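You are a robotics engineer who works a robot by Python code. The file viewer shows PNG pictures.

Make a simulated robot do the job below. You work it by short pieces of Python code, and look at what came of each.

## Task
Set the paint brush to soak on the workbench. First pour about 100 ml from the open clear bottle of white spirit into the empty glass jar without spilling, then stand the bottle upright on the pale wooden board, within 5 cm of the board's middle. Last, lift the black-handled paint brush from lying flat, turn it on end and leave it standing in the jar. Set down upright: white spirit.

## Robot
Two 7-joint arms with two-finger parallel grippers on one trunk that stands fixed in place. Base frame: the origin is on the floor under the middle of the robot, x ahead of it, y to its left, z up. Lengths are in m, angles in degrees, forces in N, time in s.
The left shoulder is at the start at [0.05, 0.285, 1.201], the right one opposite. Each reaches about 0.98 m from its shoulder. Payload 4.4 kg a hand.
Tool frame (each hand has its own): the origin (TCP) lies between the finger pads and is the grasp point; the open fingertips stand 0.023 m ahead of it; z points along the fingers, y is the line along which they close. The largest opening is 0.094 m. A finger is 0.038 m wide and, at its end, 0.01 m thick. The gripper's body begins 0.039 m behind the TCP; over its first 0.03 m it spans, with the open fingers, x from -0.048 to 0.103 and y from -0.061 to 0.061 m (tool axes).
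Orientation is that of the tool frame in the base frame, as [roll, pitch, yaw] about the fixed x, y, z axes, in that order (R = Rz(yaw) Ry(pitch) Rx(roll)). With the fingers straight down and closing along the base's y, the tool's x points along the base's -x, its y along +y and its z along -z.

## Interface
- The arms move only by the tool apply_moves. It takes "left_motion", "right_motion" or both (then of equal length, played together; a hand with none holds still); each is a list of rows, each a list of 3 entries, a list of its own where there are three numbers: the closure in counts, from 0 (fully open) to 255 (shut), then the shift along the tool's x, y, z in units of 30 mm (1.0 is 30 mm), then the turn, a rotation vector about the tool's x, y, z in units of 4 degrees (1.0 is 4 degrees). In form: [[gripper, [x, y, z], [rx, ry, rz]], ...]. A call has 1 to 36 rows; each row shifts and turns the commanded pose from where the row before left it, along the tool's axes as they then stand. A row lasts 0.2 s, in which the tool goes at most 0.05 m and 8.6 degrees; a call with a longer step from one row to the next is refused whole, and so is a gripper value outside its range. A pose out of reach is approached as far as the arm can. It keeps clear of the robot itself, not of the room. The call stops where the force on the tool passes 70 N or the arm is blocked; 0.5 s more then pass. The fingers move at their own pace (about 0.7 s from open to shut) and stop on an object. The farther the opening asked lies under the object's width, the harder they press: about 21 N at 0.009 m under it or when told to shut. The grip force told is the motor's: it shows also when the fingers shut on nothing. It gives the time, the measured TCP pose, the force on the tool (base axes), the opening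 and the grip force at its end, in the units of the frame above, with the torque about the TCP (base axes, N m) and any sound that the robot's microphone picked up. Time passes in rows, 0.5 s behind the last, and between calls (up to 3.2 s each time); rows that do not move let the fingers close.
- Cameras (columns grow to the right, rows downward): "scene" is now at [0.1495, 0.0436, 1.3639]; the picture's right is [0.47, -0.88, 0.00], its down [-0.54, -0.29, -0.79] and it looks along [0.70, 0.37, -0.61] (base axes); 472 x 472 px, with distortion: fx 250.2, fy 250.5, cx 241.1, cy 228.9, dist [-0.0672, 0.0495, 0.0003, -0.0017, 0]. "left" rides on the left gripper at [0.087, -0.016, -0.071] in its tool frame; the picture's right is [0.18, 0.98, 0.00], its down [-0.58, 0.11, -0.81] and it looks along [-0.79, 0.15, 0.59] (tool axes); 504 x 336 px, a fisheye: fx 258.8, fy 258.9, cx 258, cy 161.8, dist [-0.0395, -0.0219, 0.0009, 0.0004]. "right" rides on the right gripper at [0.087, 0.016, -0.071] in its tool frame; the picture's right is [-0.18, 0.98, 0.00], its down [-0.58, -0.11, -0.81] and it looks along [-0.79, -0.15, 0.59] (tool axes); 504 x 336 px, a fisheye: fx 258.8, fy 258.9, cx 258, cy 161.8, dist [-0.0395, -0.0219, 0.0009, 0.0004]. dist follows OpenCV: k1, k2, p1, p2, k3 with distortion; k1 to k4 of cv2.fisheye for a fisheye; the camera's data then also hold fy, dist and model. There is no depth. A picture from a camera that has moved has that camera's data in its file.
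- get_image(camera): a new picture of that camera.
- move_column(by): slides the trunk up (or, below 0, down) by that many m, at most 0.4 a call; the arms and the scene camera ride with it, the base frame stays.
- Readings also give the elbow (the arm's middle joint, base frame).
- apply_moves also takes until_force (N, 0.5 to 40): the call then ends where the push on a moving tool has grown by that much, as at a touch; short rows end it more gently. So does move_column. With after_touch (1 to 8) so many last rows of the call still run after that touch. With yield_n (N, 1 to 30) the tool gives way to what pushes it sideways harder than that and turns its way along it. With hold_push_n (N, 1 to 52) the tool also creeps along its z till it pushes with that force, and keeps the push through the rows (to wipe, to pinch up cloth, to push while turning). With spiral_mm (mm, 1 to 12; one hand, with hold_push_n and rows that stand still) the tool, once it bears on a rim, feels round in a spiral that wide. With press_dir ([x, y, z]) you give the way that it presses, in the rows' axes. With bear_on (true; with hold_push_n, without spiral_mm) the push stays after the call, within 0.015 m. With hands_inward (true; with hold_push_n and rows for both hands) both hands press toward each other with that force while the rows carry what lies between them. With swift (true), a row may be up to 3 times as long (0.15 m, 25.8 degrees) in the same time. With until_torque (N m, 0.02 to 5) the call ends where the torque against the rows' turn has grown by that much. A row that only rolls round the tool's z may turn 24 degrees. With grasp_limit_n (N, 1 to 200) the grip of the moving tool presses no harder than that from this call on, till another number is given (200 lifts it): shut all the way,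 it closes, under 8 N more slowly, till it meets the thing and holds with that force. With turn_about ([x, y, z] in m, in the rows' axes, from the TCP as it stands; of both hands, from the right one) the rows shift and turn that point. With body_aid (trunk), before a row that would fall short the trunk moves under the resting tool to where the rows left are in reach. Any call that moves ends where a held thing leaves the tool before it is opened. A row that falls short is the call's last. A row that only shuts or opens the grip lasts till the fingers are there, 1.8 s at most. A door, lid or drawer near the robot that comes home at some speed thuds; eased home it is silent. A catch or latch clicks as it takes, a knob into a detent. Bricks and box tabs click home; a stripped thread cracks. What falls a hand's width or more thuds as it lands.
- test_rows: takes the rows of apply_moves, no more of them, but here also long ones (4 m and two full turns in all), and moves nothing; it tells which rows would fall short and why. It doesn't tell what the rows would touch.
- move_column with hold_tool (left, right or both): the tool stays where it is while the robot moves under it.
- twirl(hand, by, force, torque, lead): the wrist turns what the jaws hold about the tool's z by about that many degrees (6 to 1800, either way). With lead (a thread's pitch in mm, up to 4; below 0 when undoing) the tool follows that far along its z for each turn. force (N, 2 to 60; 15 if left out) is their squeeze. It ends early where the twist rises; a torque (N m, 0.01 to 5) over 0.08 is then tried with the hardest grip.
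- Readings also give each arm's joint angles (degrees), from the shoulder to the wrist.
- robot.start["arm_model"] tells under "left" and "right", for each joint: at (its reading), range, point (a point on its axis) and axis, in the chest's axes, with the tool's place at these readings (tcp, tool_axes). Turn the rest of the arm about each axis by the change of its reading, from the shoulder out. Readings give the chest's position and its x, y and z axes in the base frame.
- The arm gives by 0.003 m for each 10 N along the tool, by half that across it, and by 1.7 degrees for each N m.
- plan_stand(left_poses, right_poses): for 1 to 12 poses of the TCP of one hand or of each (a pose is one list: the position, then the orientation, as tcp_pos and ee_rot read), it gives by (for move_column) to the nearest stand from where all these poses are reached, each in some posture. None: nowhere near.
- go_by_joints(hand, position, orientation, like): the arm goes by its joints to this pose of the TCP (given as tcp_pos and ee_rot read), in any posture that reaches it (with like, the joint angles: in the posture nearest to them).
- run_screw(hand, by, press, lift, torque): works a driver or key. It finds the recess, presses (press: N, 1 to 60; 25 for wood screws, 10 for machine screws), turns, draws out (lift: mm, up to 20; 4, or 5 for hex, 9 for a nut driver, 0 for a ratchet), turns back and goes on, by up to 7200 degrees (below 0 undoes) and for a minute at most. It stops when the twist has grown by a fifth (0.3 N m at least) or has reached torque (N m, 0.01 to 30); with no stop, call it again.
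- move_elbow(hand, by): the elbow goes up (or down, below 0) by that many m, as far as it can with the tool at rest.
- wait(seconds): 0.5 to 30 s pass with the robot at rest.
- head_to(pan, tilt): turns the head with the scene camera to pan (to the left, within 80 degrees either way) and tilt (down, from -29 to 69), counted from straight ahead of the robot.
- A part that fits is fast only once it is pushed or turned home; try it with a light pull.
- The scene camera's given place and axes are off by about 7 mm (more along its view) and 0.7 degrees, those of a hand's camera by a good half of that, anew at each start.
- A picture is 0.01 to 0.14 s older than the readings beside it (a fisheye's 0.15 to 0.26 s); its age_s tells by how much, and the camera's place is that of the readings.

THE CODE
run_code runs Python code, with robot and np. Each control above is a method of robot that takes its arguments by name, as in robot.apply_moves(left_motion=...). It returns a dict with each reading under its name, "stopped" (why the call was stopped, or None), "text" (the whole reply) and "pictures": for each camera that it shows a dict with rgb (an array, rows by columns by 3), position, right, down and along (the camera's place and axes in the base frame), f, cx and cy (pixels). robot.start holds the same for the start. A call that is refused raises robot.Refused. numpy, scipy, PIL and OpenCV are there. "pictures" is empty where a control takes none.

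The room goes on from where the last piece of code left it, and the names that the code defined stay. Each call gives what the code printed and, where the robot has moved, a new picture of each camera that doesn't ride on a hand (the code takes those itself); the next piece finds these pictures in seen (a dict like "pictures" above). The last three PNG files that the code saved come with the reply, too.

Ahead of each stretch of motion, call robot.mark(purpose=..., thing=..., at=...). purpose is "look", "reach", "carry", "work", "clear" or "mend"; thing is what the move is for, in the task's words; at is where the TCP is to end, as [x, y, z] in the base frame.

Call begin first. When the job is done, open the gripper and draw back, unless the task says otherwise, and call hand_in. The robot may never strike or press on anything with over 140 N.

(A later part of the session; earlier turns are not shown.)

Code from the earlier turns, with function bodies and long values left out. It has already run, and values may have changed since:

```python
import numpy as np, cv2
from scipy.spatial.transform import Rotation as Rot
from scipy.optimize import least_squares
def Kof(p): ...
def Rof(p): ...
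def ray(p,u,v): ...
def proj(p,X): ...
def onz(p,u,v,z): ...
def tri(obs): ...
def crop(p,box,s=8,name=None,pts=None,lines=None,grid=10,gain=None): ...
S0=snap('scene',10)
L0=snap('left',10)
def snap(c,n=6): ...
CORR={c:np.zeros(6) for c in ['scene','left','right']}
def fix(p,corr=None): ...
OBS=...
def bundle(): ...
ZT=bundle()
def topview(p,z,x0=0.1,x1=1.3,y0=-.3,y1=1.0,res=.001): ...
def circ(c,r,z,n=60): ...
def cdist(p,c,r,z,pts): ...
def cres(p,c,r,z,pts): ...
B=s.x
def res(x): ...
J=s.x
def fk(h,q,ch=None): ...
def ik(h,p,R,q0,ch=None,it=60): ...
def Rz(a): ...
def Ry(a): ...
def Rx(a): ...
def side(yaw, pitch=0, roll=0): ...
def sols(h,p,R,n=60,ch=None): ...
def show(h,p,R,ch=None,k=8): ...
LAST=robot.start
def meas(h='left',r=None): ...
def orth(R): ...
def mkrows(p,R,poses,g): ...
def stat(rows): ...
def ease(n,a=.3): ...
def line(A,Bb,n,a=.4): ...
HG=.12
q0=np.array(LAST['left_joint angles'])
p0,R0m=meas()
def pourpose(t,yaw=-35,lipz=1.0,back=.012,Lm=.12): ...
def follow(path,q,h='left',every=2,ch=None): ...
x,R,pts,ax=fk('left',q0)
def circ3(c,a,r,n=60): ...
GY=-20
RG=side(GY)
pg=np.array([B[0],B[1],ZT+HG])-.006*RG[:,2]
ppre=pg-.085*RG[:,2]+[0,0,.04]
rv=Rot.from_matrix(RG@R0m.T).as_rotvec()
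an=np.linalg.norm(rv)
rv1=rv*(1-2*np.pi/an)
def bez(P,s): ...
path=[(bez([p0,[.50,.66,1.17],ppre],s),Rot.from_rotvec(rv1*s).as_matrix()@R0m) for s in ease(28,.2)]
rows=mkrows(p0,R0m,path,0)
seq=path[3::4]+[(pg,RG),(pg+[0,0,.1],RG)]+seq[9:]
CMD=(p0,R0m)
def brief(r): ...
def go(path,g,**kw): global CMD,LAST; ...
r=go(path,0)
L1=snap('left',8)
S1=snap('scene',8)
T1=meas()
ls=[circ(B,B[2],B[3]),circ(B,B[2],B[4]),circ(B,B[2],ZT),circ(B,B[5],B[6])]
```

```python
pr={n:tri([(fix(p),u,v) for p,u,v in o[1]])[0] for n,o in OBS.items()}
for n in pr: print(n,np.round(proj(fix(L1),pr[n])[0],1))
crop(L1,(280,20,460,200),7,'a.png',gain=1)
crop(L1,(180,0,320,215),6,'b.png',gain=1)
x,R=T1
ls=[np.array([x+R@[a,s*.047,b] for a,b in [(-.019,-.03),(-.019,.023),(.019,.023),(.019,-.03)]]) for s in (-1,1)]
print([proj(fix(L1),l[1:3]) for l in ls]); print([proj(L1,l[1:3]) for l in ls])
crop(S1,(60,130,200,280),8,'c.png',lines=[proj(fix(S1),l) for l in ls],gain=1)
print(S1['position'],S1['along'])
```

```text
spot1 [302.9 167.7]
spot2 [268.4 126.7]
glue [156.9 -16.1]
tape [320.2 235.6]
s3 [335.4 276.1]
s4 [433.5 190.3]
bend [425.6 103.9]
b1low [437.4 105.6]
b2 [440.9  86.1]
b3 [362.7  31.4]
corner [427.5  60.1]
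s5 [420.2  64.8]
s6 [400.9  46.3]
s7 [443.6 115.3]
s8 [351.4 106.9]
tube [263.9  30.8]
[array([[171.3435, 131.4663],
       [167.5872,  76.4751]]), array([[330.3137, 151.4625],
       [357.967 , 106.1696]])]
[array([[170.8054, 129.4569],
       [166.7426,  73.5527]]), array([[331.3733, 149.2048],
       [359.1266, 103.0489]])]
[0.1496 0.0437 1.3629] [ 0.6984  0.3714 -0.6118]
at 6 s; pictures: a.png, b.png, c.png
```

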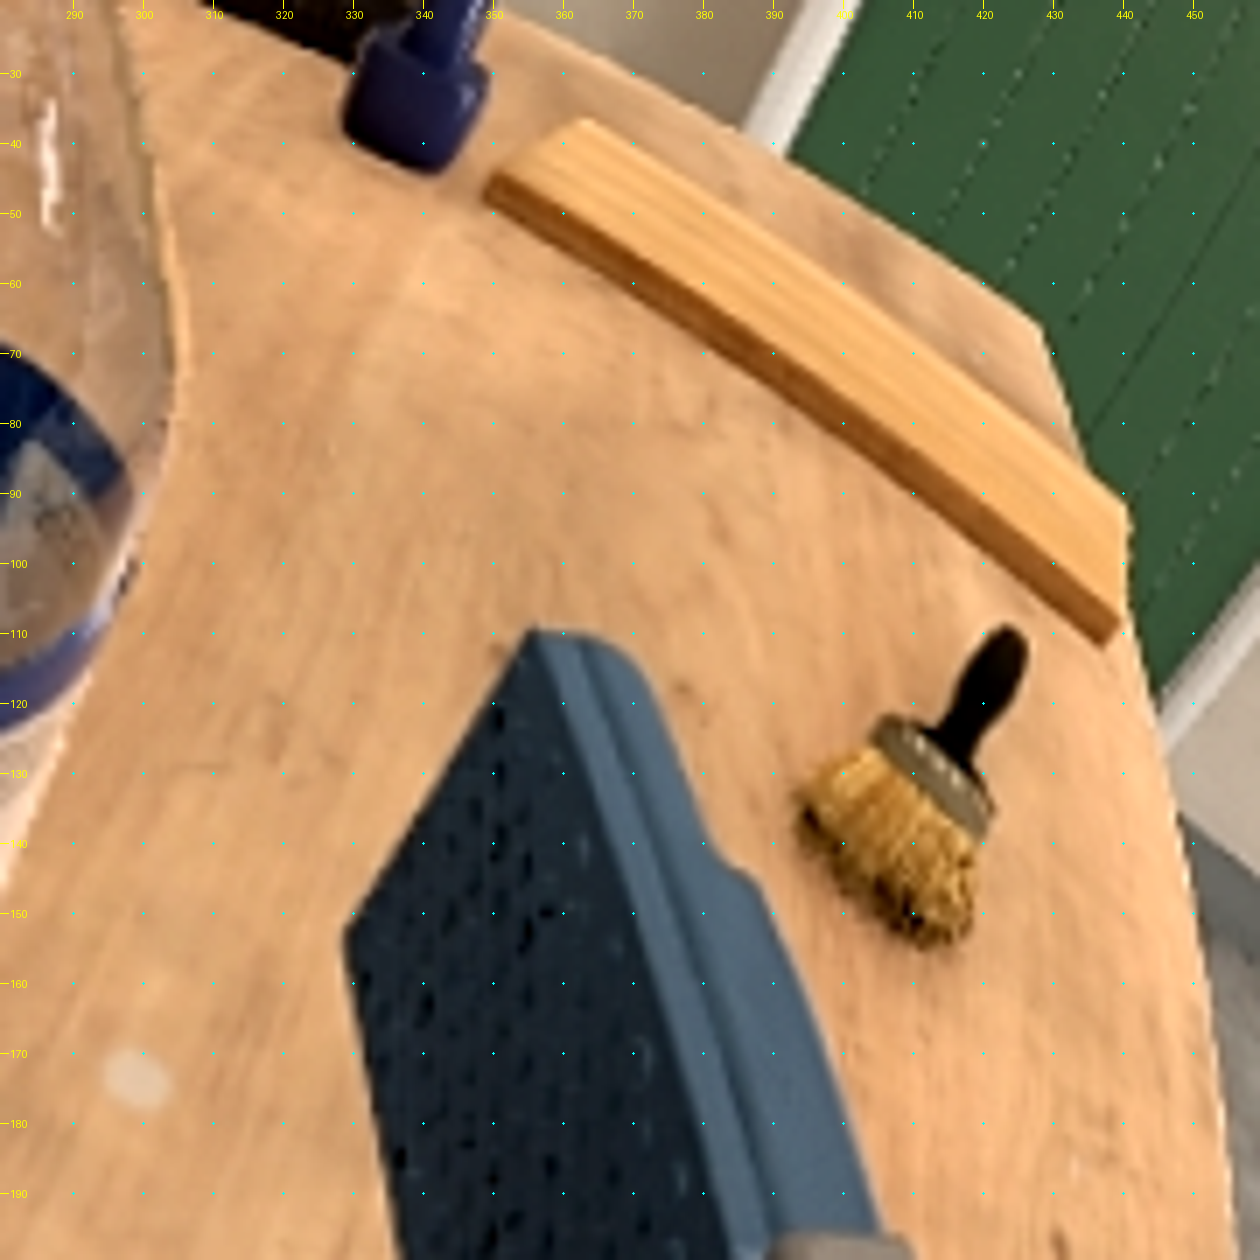

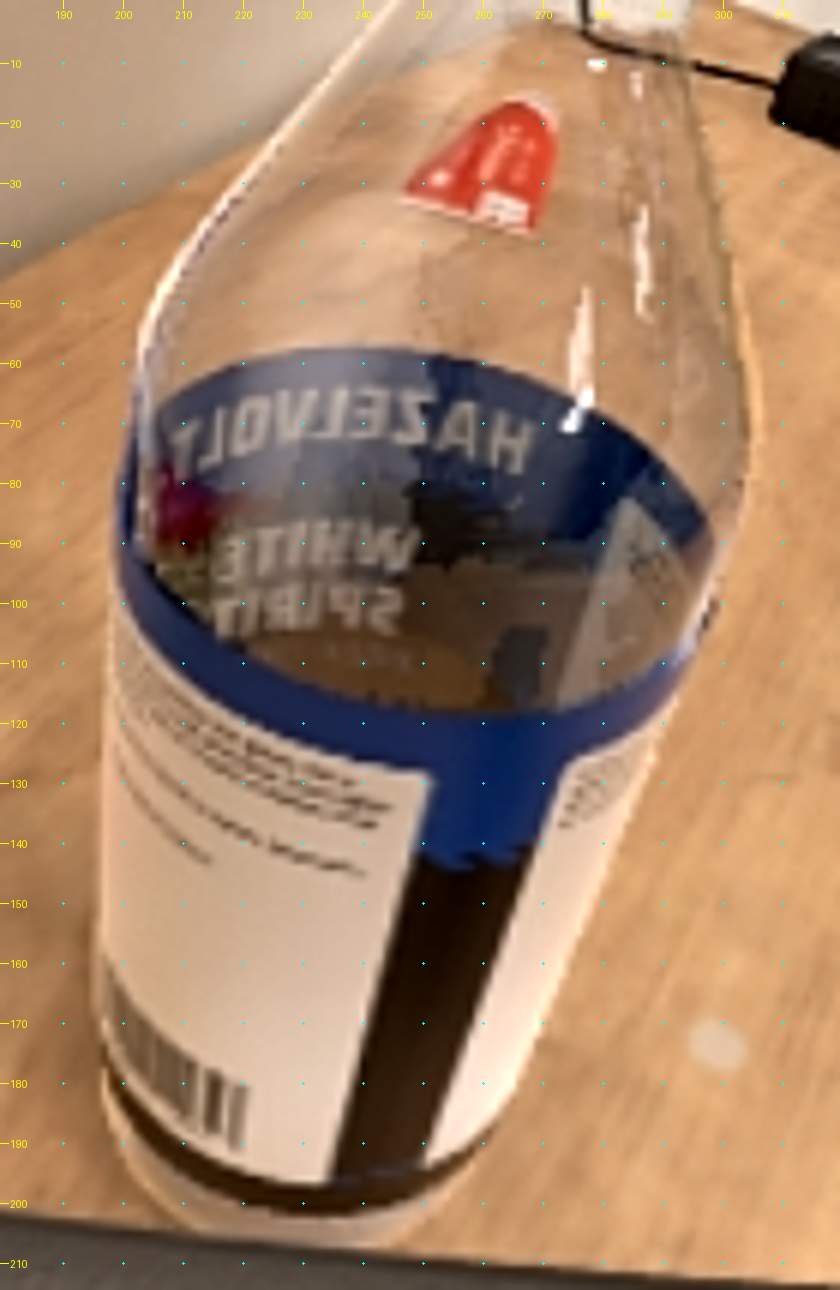

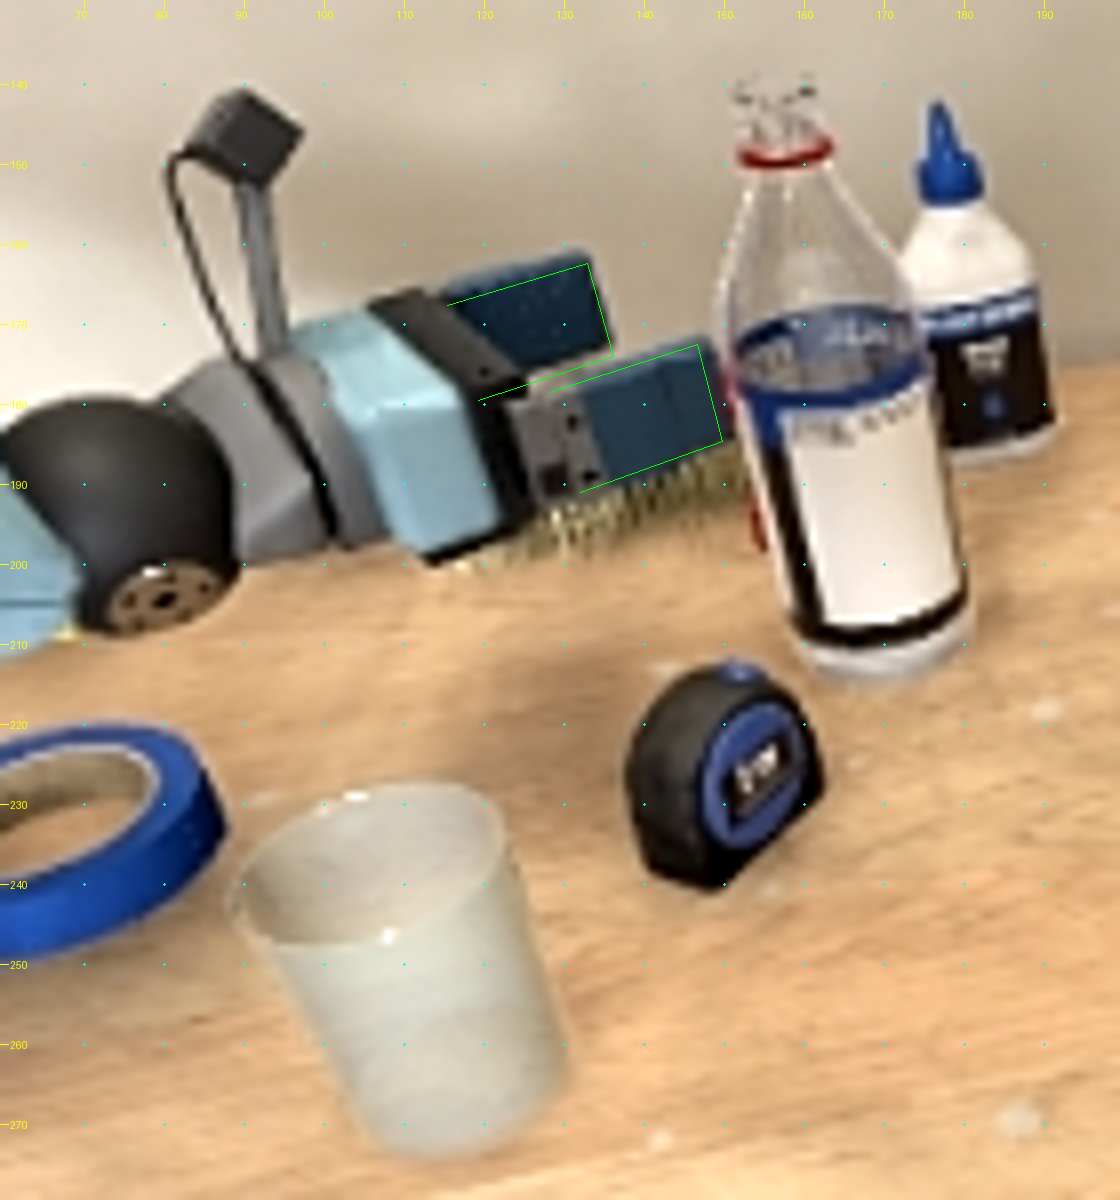

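```python
for n,uv in dict(spot1=(299,173.6),s4=(431,196),bend=(423.8,109),b1low=(437,112),b2=(440.5,92),b3=(362.8,36.3),corner=(427.8,65.7),s5=(419,70.3),s8=(350.5,112.5),tube=(263.3,34.8)).items(): OBS[n][1].append((L1,)+uv)
OBS['s9']=(1,[(S0,186.8,269.6),(L1,425.5,266.7)])
OBS['b4']=(0,[(S0,315.3,190.8),(L1,350,43.7)])
T0=(p0,R0m)
FING=[(L1,T1,-1,-1,164.5,132.5),(L1,T1,1,-1,159.5,79.5),(L1,T1,-1,1,328.5,153),(L1,T1,1,1,355,109.3),
      (S0,T0,1,1,64.5,138.3),(S0,T0,-1,1,81.3,133.3),(S1,T1,1,-1,132.8,162.3),(S1,T1,-1,-1,135.7,173.3)]
def bundle(verbose=True):
    names=list(OBS); X0=[tri(OBS[n][1])[0] for n in names]
    def fres(x,corr):
        r=[]
        for p,T,a,b,u,v in FING: r+=list(proj(fix(p,corr),T[0]+T[1]@[a*x[-3],b*x[-2],x[-1]])[0]-[u,v])
        return np.array(r)
    def res(x):
        corr={'scene':x[:6],'left':x[6:12],'right':x[12:18]}; zt=x[18]; r=[]
        r+=list(x[:3]/[.004,.004,.007])+list(x[3:6]/np.radians(.5))
        for k in (6,12): r+=list(x[k:k+3]/[.0025,.0025,.004])+list(x[k+3:k+6]/np.radians(.3))
        for i,n in enumerate(names):
            X=x[19+3*i:22+3*i]
            if OBS[n][0]: r.append((X[2]-zt)/.0005)
            for p,u,v in OBS[n][1]: r+=list((proj(fix(p,corr),X)[0]-[u,v])/.5)
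        r+=list(fres(x,corr)/.8)+list((x[-3:]-[.019,.047,.023])/.001)
        return np.array(r)
    s=least_squares(res,np.r_[np.zeros(18),.887,np.ravel(X0),.019,.047,.023],loss='soft_l1',f_scale=2,x_scale=.01)
    x=s.x; CORR.update({'scene':x[:6],'left':x[6:12],'right':x[12:18]})
    sd=np.sqrt(np.diag(np.linalg.inv(s.jac.T@s.jac)))
    print('zt',x[18],sd[18],'fing',x[-3:],np.round(fres(x,CORR),1)); 
    for c in CORR: print(c,np.round(CORR[c][:3]*1000,1),np.round(np.degrees(CORR[c][3:]),2))
    for i,n in enumerate(names):
        X=x[19+3*i:22+3*i]; PT[n]=X
        if verbose: print(n,np.round(X,4),np.round(sd[19+3*i:22+3*i]*1000,1),[list(np.round(proj(fix(p),X)[0]-[u,v],1)) for p,u,v in OBS[n][1]])
    return x[18]
PT={}; ZT=bundle()
def resB(x):
    c=x[:2]
    r=cres(S0,c,x[2],x[3],[(151,175),(157,170),(166,168),(173,169.7),(175.7,174),(170,177.5),(161,179),(154,178)])
    r+=cres(L0,c,x[2],x[3],[(221.5,137),(228,148),(245,153.5),(261,149),(269,138),(262,126.5),(246,121),(230,125.5)])
    r+=cres(L1,c,x[2],x[3],[(210,65),(220,60),(238,57.3),(260,60.3),(280,68.8),(295,83),(290,109.5),(277,116),(258,118.6),(230,114),(210,102),(199.5,82)])
    r+=cres(S0,c,x[2],x[4],[(160,209.5),(166,210.8),(174,209.3),(180,205.5)])
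    r+=cres(L0,c,x[2],x[4],[(229,84.5),(237,77.7),(248,75),(259,78),(266,85)])
    r+=cres(L1,c,x[2],x[4],[(200,187),(210,196.3),(220,200.7),(233,202.3),(250,198.6),(260,191)])
    r+=cres(L0,c,x[5],x[6],[(232.5,197),(243,191.8),(253,197),(243,202)])
    r+=cres(S0,c,x[5],x[6],[(151.2,141.3),(161.3,140.3),(156.5,142.2),(156,139.3)])
    return r
s=least_squares(resB,B,x_scale=.01,diff_step=1e-4); B=s.x; print('B',B,np.round(s.fun,1))
def resJ(x):
    c=x[:2]
    r=cres(S0,c,x[2],x[3],[(88.7,241),(93,235),(100,230.5),(110,227.7),(118,228.5),(122,232.5),(118,241),(108,247),(100,248.4),(93,247)])
    r+=cres(S0,c,x[4],ZT,[(106,272.5),(114,275),(122,273.3),(128,269),(131,263)])
    return r
s=least_squares(resJ,J,x_scale=.01,diff_step=1e-4); J=s.x; print('J',J,np.round(s.fun,1))
r=robot.wait(seconds=2); print(r['text'])
```

```text
zt 0.8773416094510339 0.0015567572910424753 fing [0.0182 0.0477 0.0228] [-0.   0.1  0.2 -0.2 -0.2  0.6 -0.1  0.   0.4  0.2 -0.7  0.3  0.3 -1.1
  0.5 -1. ]
scene [-3.5  3.4 -5.4] [-0.79 -0.13  0.46]
left [ 2.9 -0.6  0.3] [ 0.81  0.06 -0.37]
right [-1.4 -0.8  6.9] [ 0.25 -0.4   0.28]
spot1 [0.6553 0.5085 0.8774] [1.3 0.9 1.6] [[0.3, 0.0], [-0.1, 0.7], [-0.1, 0.1], [-0.0, 0.6]]
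spot2 [0.7283 0.528  0.8774] [1.8 1.1 1.6] [[0.1, 0.3], [-0.0, 0.3], [0.1, -0.3]]
glue [0.8238 0.6696 1.051 ] [4.2 1.7 2.4] [[-0.1, 0.4], [-0.0, 0.2]]
tape [0.5531 0.565  0.942 ] [1.5 0.8 2.1] [[-0.1, -0.1], [0.0, -0.2], [-0.2, 0.3]]
s3 [0.5144 0.5304 0.8774] [1.3 1.  1.6] [[0.1, 0.2], [0.0, 0.0]]
s4 [0.5568 0.2856 0.8773] [1.3 1.6 1.6] [[-0.0, -0.0], [0.5, 0.1], [-0.2, 0.1], [0.5, 0.0]]
bend [0.7471 0.1011 0.8841] [2.1 2.4 2. ] [[-0.0, -0.1], [0.6, -0.7], [-0.1, 0.5], [0.4, -0.1]]
b1low [0.7453 0.0227 0.8776] [2.2 2.7 1.6] [[-0.1, 0.2], [0.4, -0.3], [-0.5, -0.8], [-0.4, -1.2]]
b2 [ 0.8117 -0.0865  0.8943] [2.8 3.4 2.2] [[-0.0, 0.4], [0.0, -0.8], [0.1, 0.2], [0.1, -1.1]]
b3 [1.0621 0.0741 0.8953] [4.  3.  2.2] [[-0.1, -0.2], [-0.5, -0.2], [-0.0, 0.0], [-0.3, 0.1]]
corner [ 0.9916 -0.2682  0.8773] [4.1 4.8 1.6] [[-0.0, -0.3], [-0.3, -0.7], [-0.1, -0.2], [-0.1, -0.9]]
s5 [ 0.9383 -0.1252  0.8773] [3.5 3.8 1.6] [[0.0, 0.3], [0.1, -0.1], [0.1, -0.6]]
s6 [ 1.049  -0.1333  0.8773] [4.7 4.1 1.6] [[0.1, 0.1], [0.2, 0.0]]
s7 [0.7114 0.0203 0.8773] [2.3 2.7 1.6] [[0.3, -0.1], [0.2, -0.2]]
s8 [0.7533 0.3524 0.8774] [1.7 1.6 1.6] [[0.3, -0.0], [0.2, 0.2], [-0.0, 0.2]]
tube [1.0176 0.4235 0.8835] [4.3 1.7 2.6] [[-0.3, -0.1], [-0.7, 1.3], [-0.2, 1.1]]
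s9 [0.4658 0.3812 0.8771] [1.4 1.7 1.6] [[-0.7, -0.1], [0.3, -0.3]]
b4 [0.9931 0.1821 0.895 ] [3.7 2.7 2.2] [[0.0, -0.1], [-0.0, 0.0]]
B [0.6613 0.5986 0.0376 1.0193 0.9011 0.0138 1.1204] [ 0.6  0.8  0.3  0.5 -1.6 -1.1 -0.6 -0.2  1.3  1.4  1.   1.4 -0.2 -0.6
 -0.8  0.8 -0.  -0.6 -0.8 -0.8 -0.9 -1.   0.1 -0.  -0.3 -0.6  0.5  1.
 -0.2  0.1  0.3 -0.1 -0.2 -0.4 -1.2 -1.2 -0.8 -1.  -0.1  0.5  1.2  1.
  0.5  1.1  0.3 -0.9 -0.3  0.3 -0.6  0.2 -0. ]
J [0.3917 0.552  0.0384 0.9759 0.0335] [-0.   0.2  0.  -0.2 -0.2 -0.   0.1 -0.3 -0.1  0.4 -0.2  0.  -0.2  0.1
  0.3]
time_s: 7.9
left_tcp_pos: [0.579, 0.6277, 1.0438]
left_ee_rot: [-18.3, -90.0, 178.3]
left_contact_force: [0.4, -1.2, -0.3]
left_mean force: [-0.12, -0.15, 0.01]
left_torque: [0.01, -0.01, 0.01]
left_grip_width: 0.0942
left_grasp_force: 0.0
left_joint angles: [66.9, 91.5, -89.5, 97.6, -124.2, -26.0, 29.0]
left_elbow: [0.0572, 0.7056, 1.1981]
right_tcp_pos: [0.4322, 0.0047, 1.2795]
right_ee_rot: [-179.9, 0.0, -179.9]
right_contact_force: [-0.2, 0.0, -0.7]
right_mean force: [-0.04, 0.06, -0.04]
right_torque: [0.03, -0.01, -0.01]
right_grip_width: 0.0939
right_grasp_force: 0.1
right_joint angles: [106.1, 15.1, -72.3, 103.8, -68.8, 106.6, -85.7]
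right_elbow: [0.4441, -0.3765, 1.3202]
trunk travel left (down, up): [-0.281, 0.283]
chest position: [0.0004, 0.0003, 1.2005]
chest axes: [[1.0, 0.0, 0.0], [0.0, 1.0, 0.0], [0.0, 0.0, 1.0]]
head pan, tilt: [28.0, 37.7]
at 8 s; pictures: scene
```

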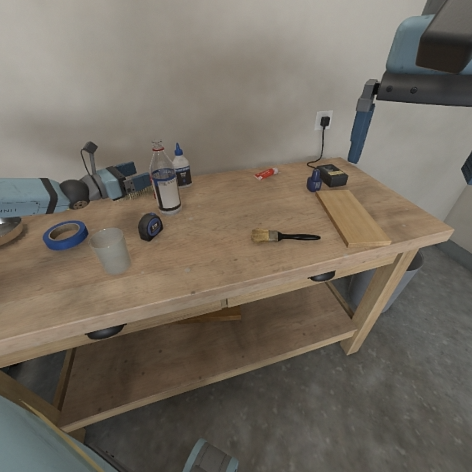

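```python
pg=np.array([B[0],B[1],1.000])-.007*RG[:,2]
off=meas()[0]-CMD[0]
robot.mark(purpose='reach',thing='bottle of white spirit',at=[float(v) for v in pg])
pa=CMD[0]; tgt=pg-off
path=[(bez([pa,tgt-.045*RG[:,2],tgt],s),RG) for s in ease(8,.45)]
path+= [path[-1]]*2
r=go(path,[0]*9+[255])
L2=snap('left',8);S2=snap('scene',8); T2=meas()
ls=[circ(B,B[2],B[3]),circ(B,B[2],B[4]),circ(B,B[2],ZT),circ(B,B[5],B[6])]
crop(L2,(0,0,504,336),3,'a.png',lines=[proj(fix(L2),l) for l in ls],grid=20)
crop(S2,(70,130,210,280),8,'b.png',lines=[proj(fix(S2),l) for l in ls],gain=1)
```

```text
(10, 0.0173, 0.0)
{'stopped': None, 'time_s': 10.9, 'left_tcp_pos': [0.6564, 0.6017, 1.0008], 'left_ee_rot': [-21.9, -89.8, -178.0], 'left_contact_force': [0.0, 0.0, -0.2], 'left_mean force': [-0.01, -0.2, 0.14], 'left_torque': [0.06, -0.03, -0.02], 'left_grip_width': 0.0703, 'left_grasp_force': 20.8, 'left_joint angles': [69.2, 79.3, -93.6, 87.4, -118.2, -26.6, 22.8], 'left_elbow': [0.1425, 0.6926, 1.1665], "left joints allow a turn about the tool's z of": [200.0, -150.0], 'chest position': [0.0004, 0.0003, 1.201]}
err mm [ 2.6 -0.4  0.8] deg [ 0.01 -0.2   0.1 ]
at 11 s; pictures: scene, a.png, b.png
```

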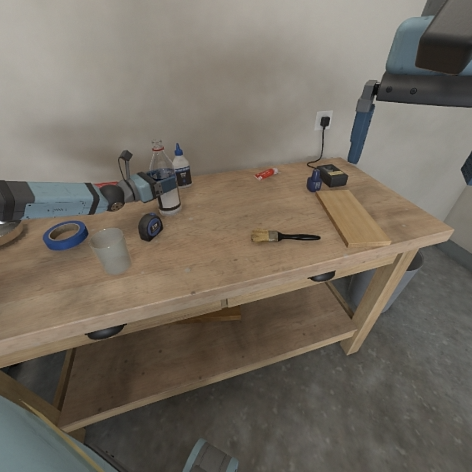

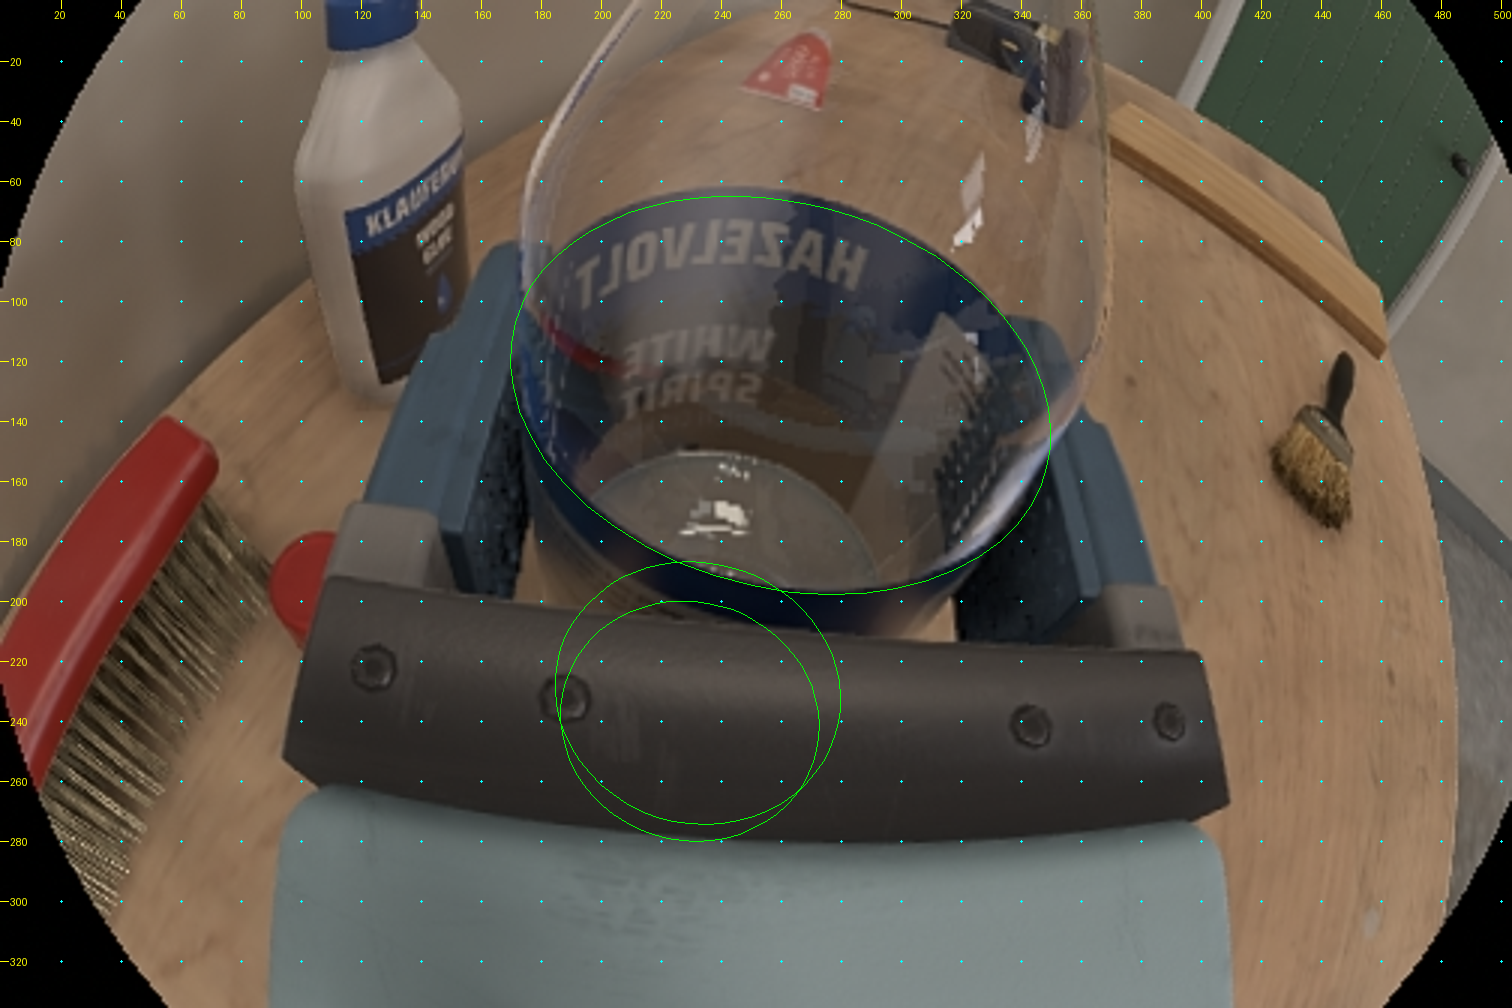

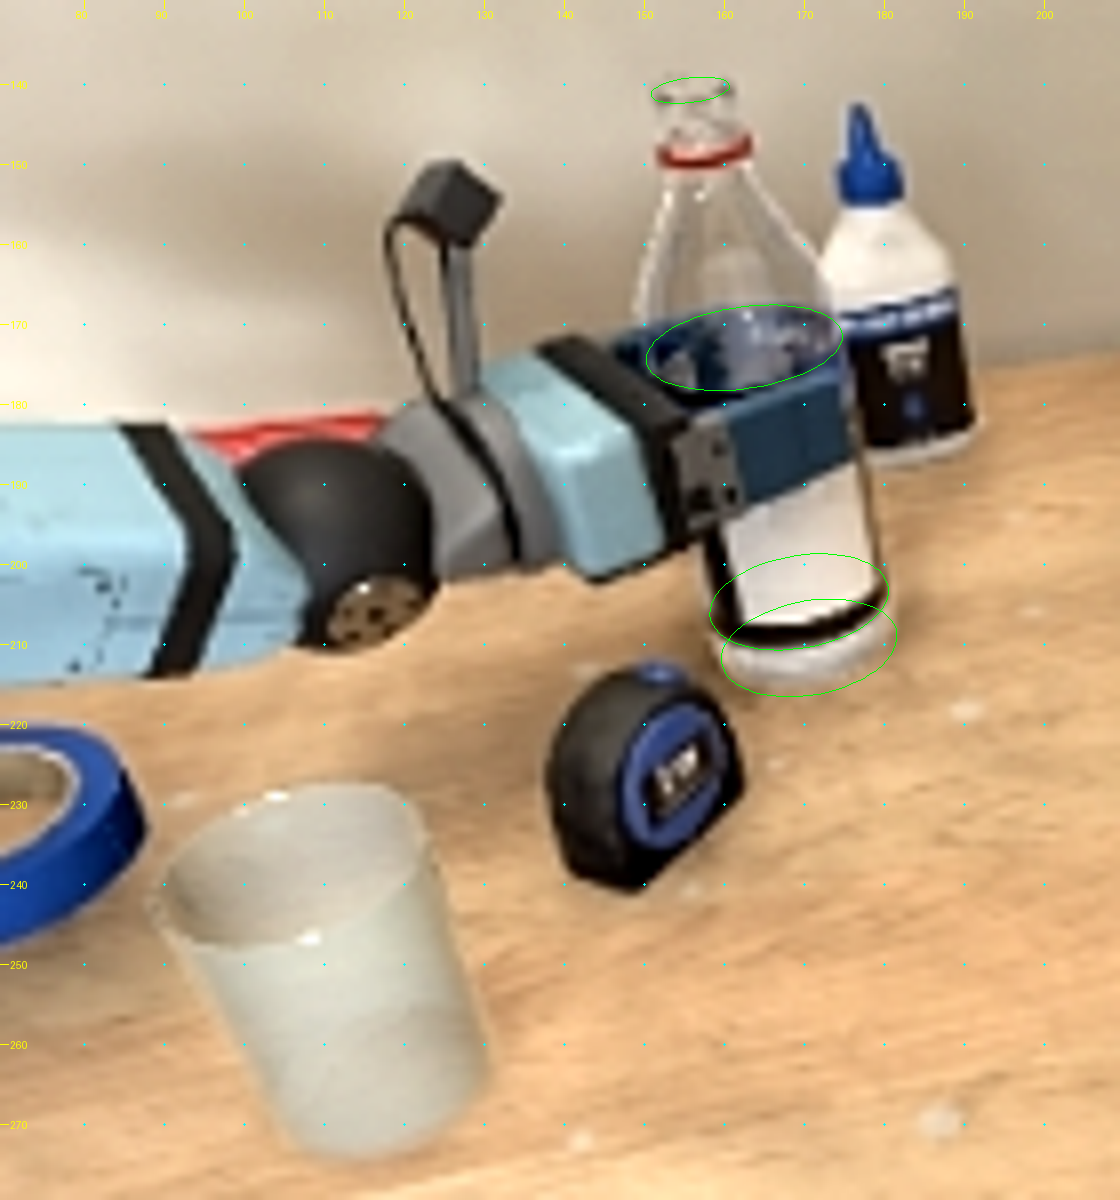

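```python
def res(x):
    return cres(L2,x[:2],.0368,x[2],[(244,61.5),(210,67.5),(186,83),(280,67),(310,81),(332,101),(180,151),(200,173),(225,186),(260,194),(290,194.5),(315,188)])
s=least_squares(res,[B[0],B[1],B[3]],x_scale=.01,diff_step=1e-4); B2=s.x; print(B2,np.round(s.fun,1), T2[1].T@(B2-T2[0]))
def res(x):
    return cres(L2,B2,.036,x[0],[(200,167),(215,155),(238,150),(262,155),(280,170),(291,189)])
s=least_squares(res,[.95],x_scale=.01,diff_step=1e-4); LV=s.x[0]; print(LV,LV-ZT,np.round(s.fun,1))
PROF=np.array([(0,.029),(.004,.034),(.012,.0368),(.155,.0368),(.165,.0355),(.18,.030),(.195,.022),(.208,.015),(.215,.0135),(.243,.0135)])
ls=[circ(B2,.0368,B2[2]),circ(B2,.036,LV)]+[circ(B2,r,ZT+h) for h,r in PROF[3:]]
crop(L2,(160,0,380,220),6,'a.png',lines=[proj(fix(L2),l) for l in ls],gain=1)
crop(L1,(180,0,320,215),6,'b.png',lines=[proj(fix(L1),l) for l in ls],gain=1)
crop(L0,(200,60,290,215),8,'c.png',lines=[proj(fix(L0),l) for l in ls],gain=1)
hh=np.arange(.0015,.243,.0005); rr=np.interp(hh,*PROF.T)-.0008; rr[hh>.212]=.0115
def segA(r,d):  # area of the part with y>d
    c=np.clip(d/r,-1,1); return r*r*(np.arccos(c)-c*np.sqrt(1-c*c))
def Vkeep(t,head=0):
    t=np.radians(t); zl=.243*np.cos(t)-.0115*np.sin(t)+head
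    return segA(rr,(hh*np.cos(t)-zl)/np.sin(t)).sum()*.0005*1e6
def Vup(h): return (np.pi*rr[hh<h]**2).sum()*.0005*1e6
print('V',Vup(LV-ZT),Vup(.243)); print([(t,round(Vkeep(t))) for t in range(70,100,2)])
```

```text
[0.6599 0.6001 1.0222] [-1.   0.1  2.1 -1.2 -0.9  0.4  0.3 -1.6 -0.8  0.6  0.5  0.7] [0.0214 0.0002 0.0039]
0.9523265498960701 0.07498494044503623 [ 3.8  0.2 -2.  -2.7 -0.   2. ]
V 294.1699386409705 766.7294273152079
[(70, 713), (72, 697), (74, 675), (76, 647), (78, 609), (80, 557), (82, 494), (84, 426), (86, 357), (88, 287), (90, 219), (92, 156), (94, 99), (96, 54), (98, 28)]
at 11 s; pictures: a.png, b.png, c.png
```

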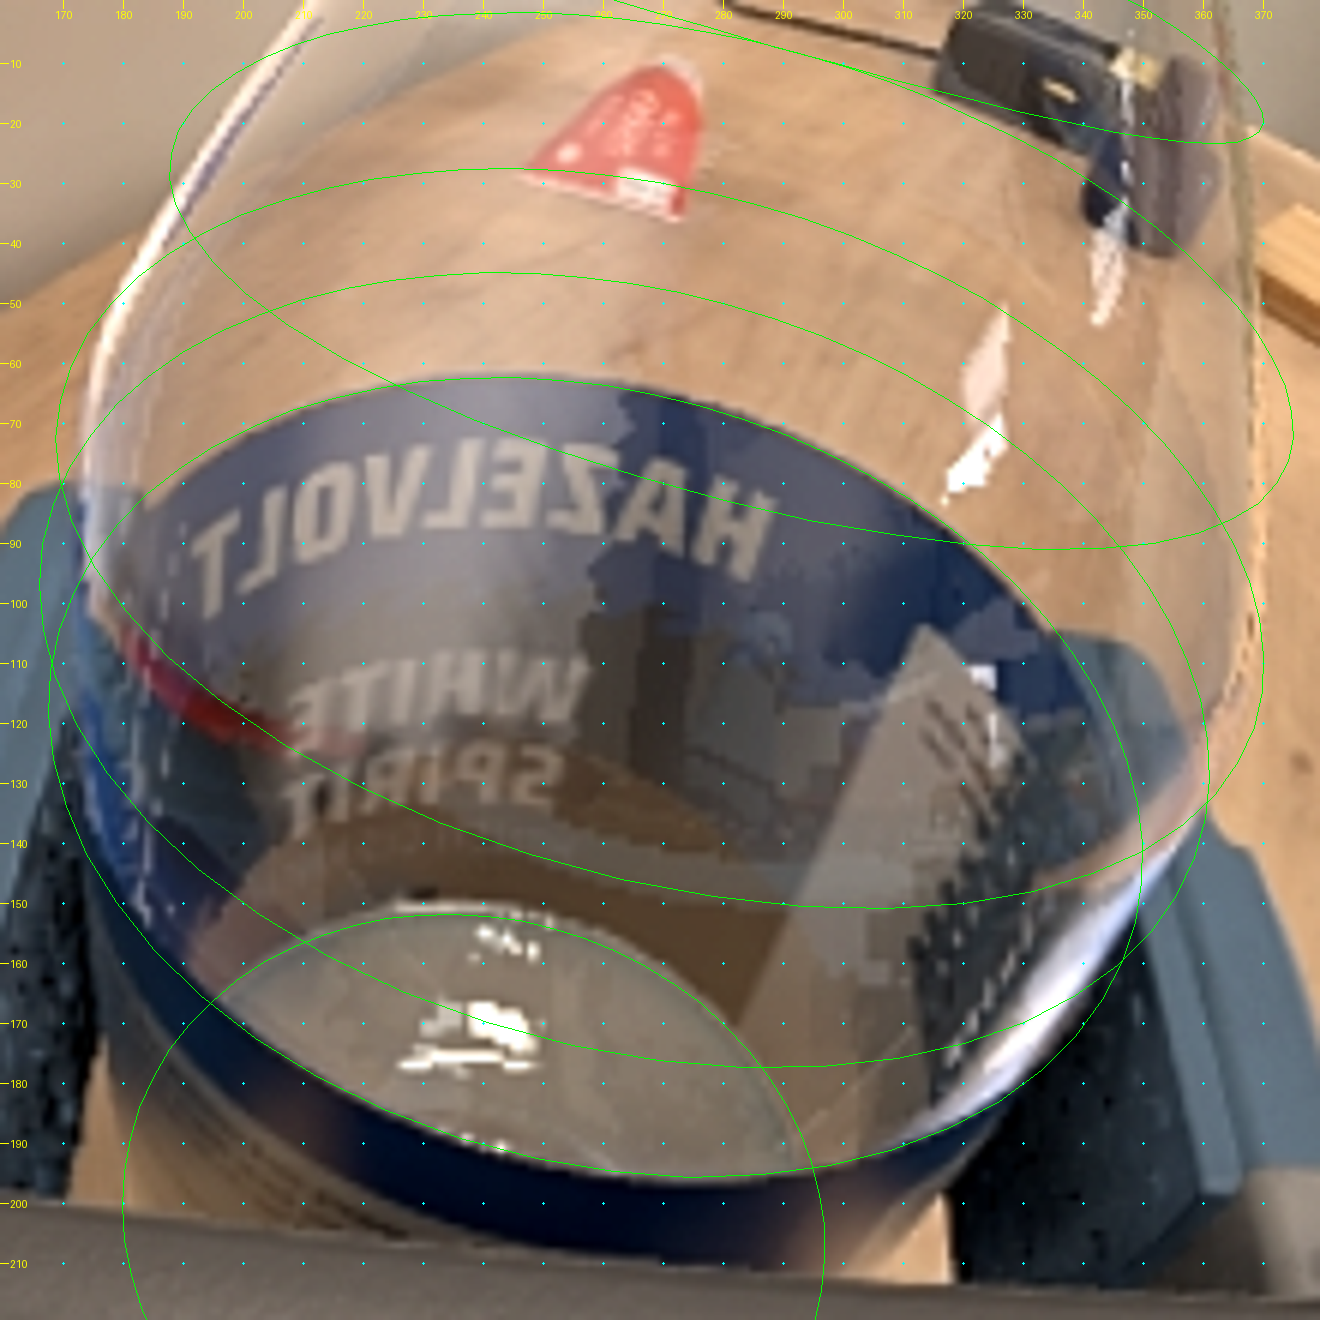

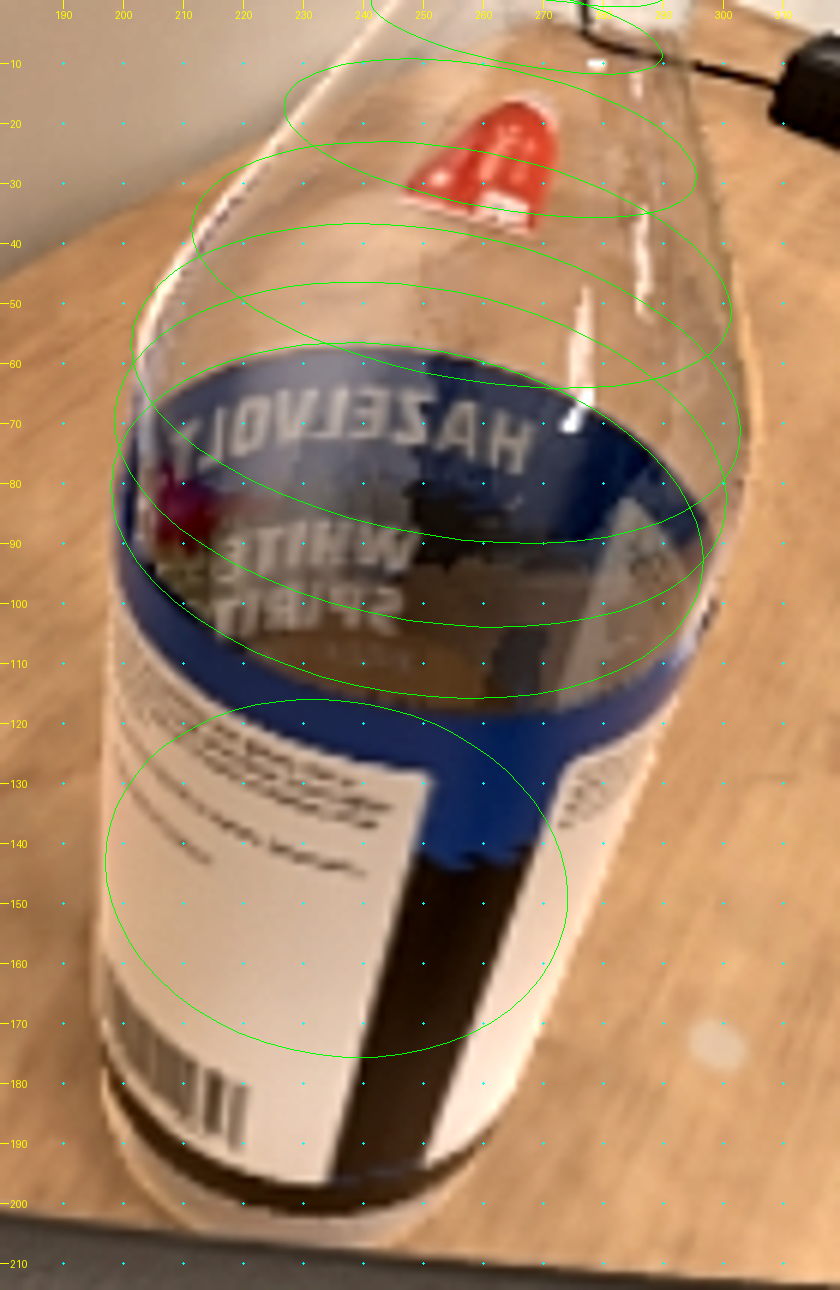

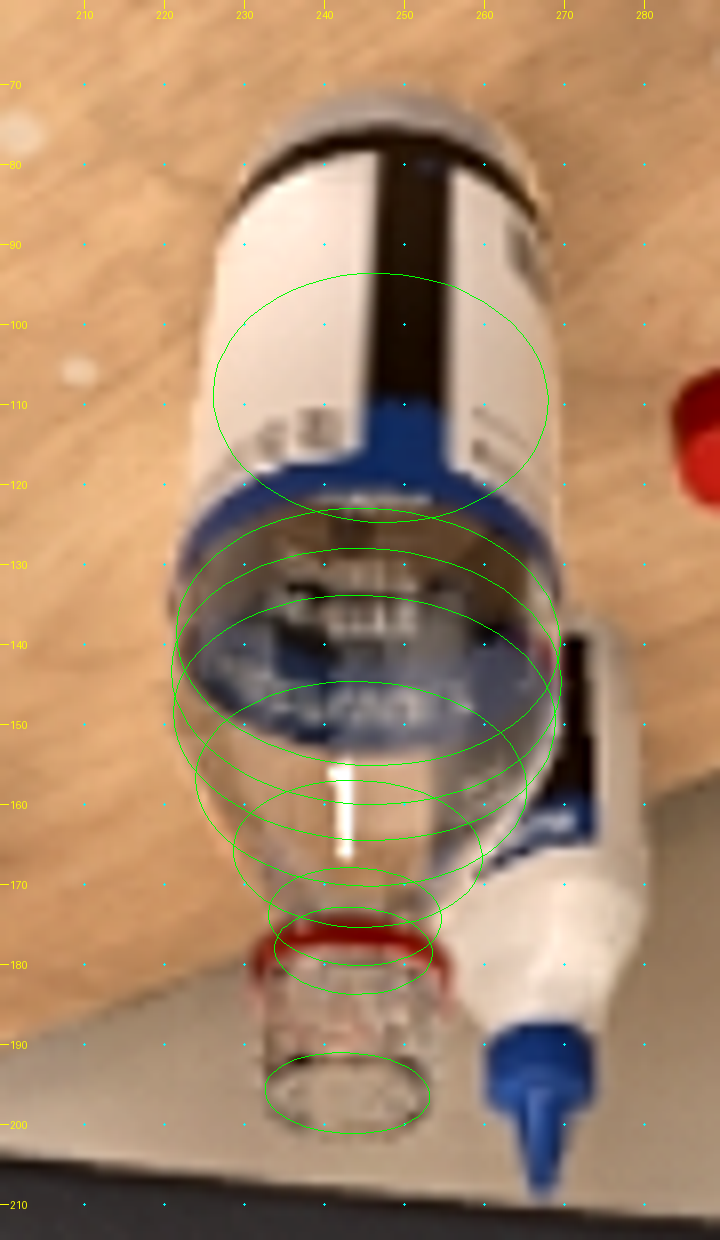

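```python
LIP=np.array([.121,.0138,.004]); PY=-35
def pourpose(t,lipz=.991,back=.007,yaw=None):
    yaw=PY if yaw is None else yaw
    R=side(yaw,0,t); d=Rz(PY)@[0,-1,0]
    lip=np.array([J[0],J[1],lipz])-back*d
    return lip-R@LIP,R
CMD=meas()
pe,Re=pourpose(45,lipz=1.10,back=.04)
print(pe)
pa=CMD[0]
def sm(x): x=np.clip(x,0,1); return x*x*(3-2*x)
path=[(bez([pa,pa+[0,0,.10],pe+[.08,-.005,.09],pe],s),side(GY+(PY-GY)*sm((s-.1)/.9),0,45*sm((s-.2)/.8))) for s in ease(20,.3)]
q=follow(path,LAST['left_joint angles'])
def campose(p,R,ref=L2,T=T2):
    q=dict(ref); M=R@T[1].T; q['position']=p+M@(ref['position']-T[0])
    for k in ('right','down','along'): q[k]=M@ref[k]
    return fix(q)
for p,R in path[1::2]: print('base',np.round(p+R@[-.123,0,.004],3),'low',np.round(p+R@[-.123,.037,.004],3),'jar px',np.round(proj(campose(p,R),[[J[0],J[1],J[3]],[J[0],J[1],ZT]])).tolist())
more=[pourpose(60,1.05,.025),pourpose(75,1.01,.012),pourpose(85),pourpose(95)]
follow(more,q,every=1)
for p,R in more: print('low',np.round(p+R@[-.123,.037,.004],3))
print(robot.test_rows(left_motion=mkrows(*CMD,path+more,255))['text'])
```

```text
[0.4661 0.6652 1.0242]
1 [0.656 0.602 1.01 ] [  70.   80.  -94.   88. -119.  -25.   24.] 0.0001 el [0.14 0.69 1.17] wr [0.5  0.66 1.01]
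3 [0.652 0.604 1.034] [  73.   81.  -93.   90. -122.  -23.   27.] 0.0 el [0.13 0.7  1.17] wr [0.5  0.66 1.03]
5 [0.639 0.611 1.058] [  76.   84.  -94.   92. -129.  -22.   34.] 0.0 el [0.11 0.7  1.18] wr [0.49 0.67 1.06]
7 [0.618 0.62  1.076] [  78.   87.  -95.   93. -139.  -24.   40.] 0.0 el [0.09 0.7  1.19] wr [0.47 0.68 1.08]
9 [0.591 0.632 1.084] [  78.   91.  -95.   94. -147.  -28.   39.] 0.0 el [0.06 0.71 1.2 ] wr [0.45 0.7  1.08]
11 [0.561 0.643 1.083] [  78.   94.  -95.   95. -152.  -33.   33.] 0.0 el [0.04 0.71 1.2 ] wr [0.42 0.72 1.08]
13 [0.528 0.654 1.072] [  78.   97.  -97.   95. -154.  -39.   23.] 0.0 el [0.02 0.7  1.21] wr [0.39 0.74 1.07]
15 [0.497 0.661 1.053] [  77.  100. -100.   95. -154.  -44.   14.] 0.0 el [-0.    0.7   1.21] wr [0.36 0.75 1.05]
17 [0.474 0.664 1.033] [  77.  101. -103.   96. -153.  -47.    8.] 0.0 el [-0.01  0.7   1.21] wr [0.34 0.76 1.03]
19 [0.466 0.665 1.024] [  76.  102. -104.   96. -152.  -48.    6.] 0.0 el [-0.02  0.7   1.21] wr [0.33 0.76 1.02]
base [0.66  0.601 0.887] low [0.647 0.566 0.887] jar px [[416.0, 437.0], [362.0, 430.0]]
base [0.655 0.603 0.911] low [0.643 0.568 0.911] jar px [[404.0, 434.0], [353.0, 424.0]]
base [0.643 0.61  0.935] low [0.629 0.575 0.935] jar px [[398.0, 422.0], [349.0, 411.0]]
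base [0.626 0.629 0.953] low [0.611 0.595 0.95 ] jar px [[413.0, 397.0], [367.0, 389.0]]
base [0.608 0.657 0.965] low [0.592 0.625 0.955] jar px [[446.0, 359.0], [402.0, 358.0]]
base [0.59  0.686 0.971] low [0.573 0.657 0.955] jar px [[482.0, 308.0], [440.0, 318.0]]
base [0.569 0.711 0.971] low [0.553 0.685 0.95 ] jar px [[509.0, 244.0], [471.0, 271.0]]
base [0.546 0.727 0.961] low [0.531 0.704 0.937] jar px [[516.0, 177.0], [485.0, 226.0]]
base [0.527 0.733 0.945] low [0.512 0.712 0.919] jar px [[506.0, 129.0], [483.0, 196.0]]
base [0.519 0.734 0.937] low [0.504 0.713 0.911] jar px [[499.0, 113.0], [480.0, 187.0]]
0 [0.467 0.666 1.001] [  78.  100. -109.   94. -150.  -50.  -12.] 0.0001 el [-0.01  0.7   1.21] wr [0.33 0.76 1.  ]
1 [0.464 0.663 0.992] [  80.  100. -112.   94. -149.  -50.  -28.] 0.0 el [-0.   0.7  1.2] wr [0.33 0.76 0.99]
2 [0.462 0.66  0.994] [  81.  100. -113.   95. -150.  -49.  -38.] 0.0001 el [-0.01  0.7   1.2 ] wr [0.33 0.75 0.99]
3 [0.461 0.658 1.015] [  83.  102. -111.   97. -153.  -47.  -44.] 0.0 el [-0.02  0.7   1.2 ] wr [0.33 0.75 1.02]
low [0.521 0.736 0.908]
low [0.53  0.75  0.924]
low [0.534 0.755 0.947]
low [0.536 0.759 0.989]
every row is in reach
at 11 s; pictures: scene
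```

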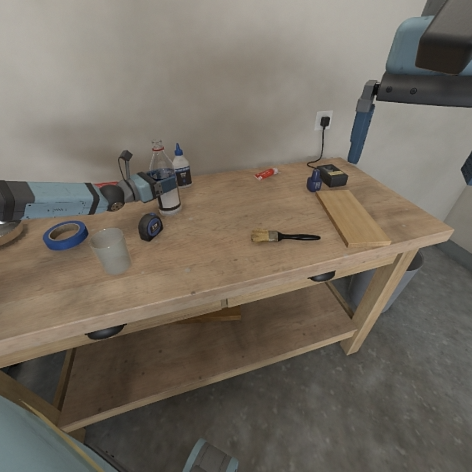

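```python
pe=np.array([.468,.660,1.055]); TE=18
path=[(bez([pa,pa+[0,0,.12],pe+[.09,.0,.05],pe],s),side(GY+(PY-GY)*sm((s-.1)/.9),0,TE*sm((s-.3)/.7))) for s in ease(18,.35)]
for p,R in path[1::2]: print('base',np.round(p+R@[-.123,0,.004],3),'low',np.round(p+R@[-.123,.037,.004],3),'jar px',np.round(proj(campose(p,R),[[J[0],J[1],J[3]],[J[0],J[1],ZT]])).tolist())
print('bowl',[onz(fix(S0),22,219,ZT+h) for h in (.03,.05,.07)])
robot.mark(purpose='carry',thing='bottle of white spirit, to the glass jar',at=[float(v) for v in pe])
r=go(path,255)
r=robot.wait(seconds=10); LAST=r; print(r['left_mean force'],r['right_mean force'],r['left_torque']); W0=r['left_mean force']
L3=snap('left',8);S3=snap('scene',8); T3=meas()
ls=[circ(J,J[2],J[3]),circ(J,J[4],ZT)]
crop(L3,(0,0,504,336),3,'a.png',lines=[proj(fix(L3),l) for l in ls],grid=20)
crop(L3,(390,140,504,310),8,'b.png',gain=1)
def blines(T): 
    p,R=T; return [circ3(p+R@[h,0,.004],R[:,0],r) for h,r in [(.121,.0138),(.0205,.037),(-.099,.037)]]
crop(S3,(20,120,180,280),8,'c.png',lines=[proj(fix(S3),l) for l in blines(T3)],gain=1)
```

```text
base [0.66  0.601 0.89 ] low [0.647 0.566 0.89 ] jar px [[414.0, 437.0], [360.0, 430.0]]
base [0.655 0.603 0.92 ] low [0.642 0.569 0.92 ] jar px [[399.0, 433.0], [349.0, 423.0]]
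base [0.64  0.611 0.948] low [0.626 0.577 0.948] jar px [[392.0, 418.0], [345.0, 407.0]]
base [0.616 0.626 0.965] low [0.601 0.592 0.964] jar px [[400.0, 389.0], [353.0, 382.0]]
base [0.589 0.647 0.97 ] low [0.572 0.615 0.966] jar px [[419.0, 349.0], [373.0, 351.0]]
base [0.559 0.668 0.966] low [0.54  0.638 0.959] jar px [[438.0, 301.0], [393.0, 314.0]]
base [0.528 0.683 0.955] low [0.508 0.654 0.945] jar px [[445.0, 251.0], [401.0, 278.0]]
base [0.503 0.688 0.943] low [0.483 0.66  0.932] jar px [[439.0, 217.0], [398.0, 255.0]]
base [0.493 0.689 0.938] low [0.473 0.66  0.927] jar px [[434.0, 206.0], [395.0, 247.0]]
bowl [array([0.3741, 0.9592, 0.9073]), array([0.3639, 0.9192, 0.9273]), array([0.3538, 0.8791, 0.9473])]
(18, 0.0207, 3.36)
{'stopped': None, 'time_s': 14.8, 'left_tcp_pos': [0.4666, 0.66, 1.0535], 'left_ee_rot': [-91.4, -72.0, -124.0], 'left_contact_force': [-0.1, -0.3, -2.9], 'left_torque': [-0.05, 0.02, 0.02], 'left_grip_width': 0.0702, 'left_grasp_force': 20.3, 'left_joint angles': [73.4, 103.5, -98.0, 98.3, -154.4, -46.1, 37.5], 'left_elbow': [-0.0251, 0.6973, 1.22], "left joints allow a turn about the tool's z of": [210.0, -140.0], 'chest position': [0.001, -0.0011, 1.2007]}
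err mm [-1.4  0.  -1.5] deg [ 0.25  0.36 -0.33]
[-0.08, 0.01, -2.46] [0.0, -0.01, 0.1] [-0.03, 0.04, -0.01]
at 25 s; pictures: scene, a.png, b.png, c.png
```

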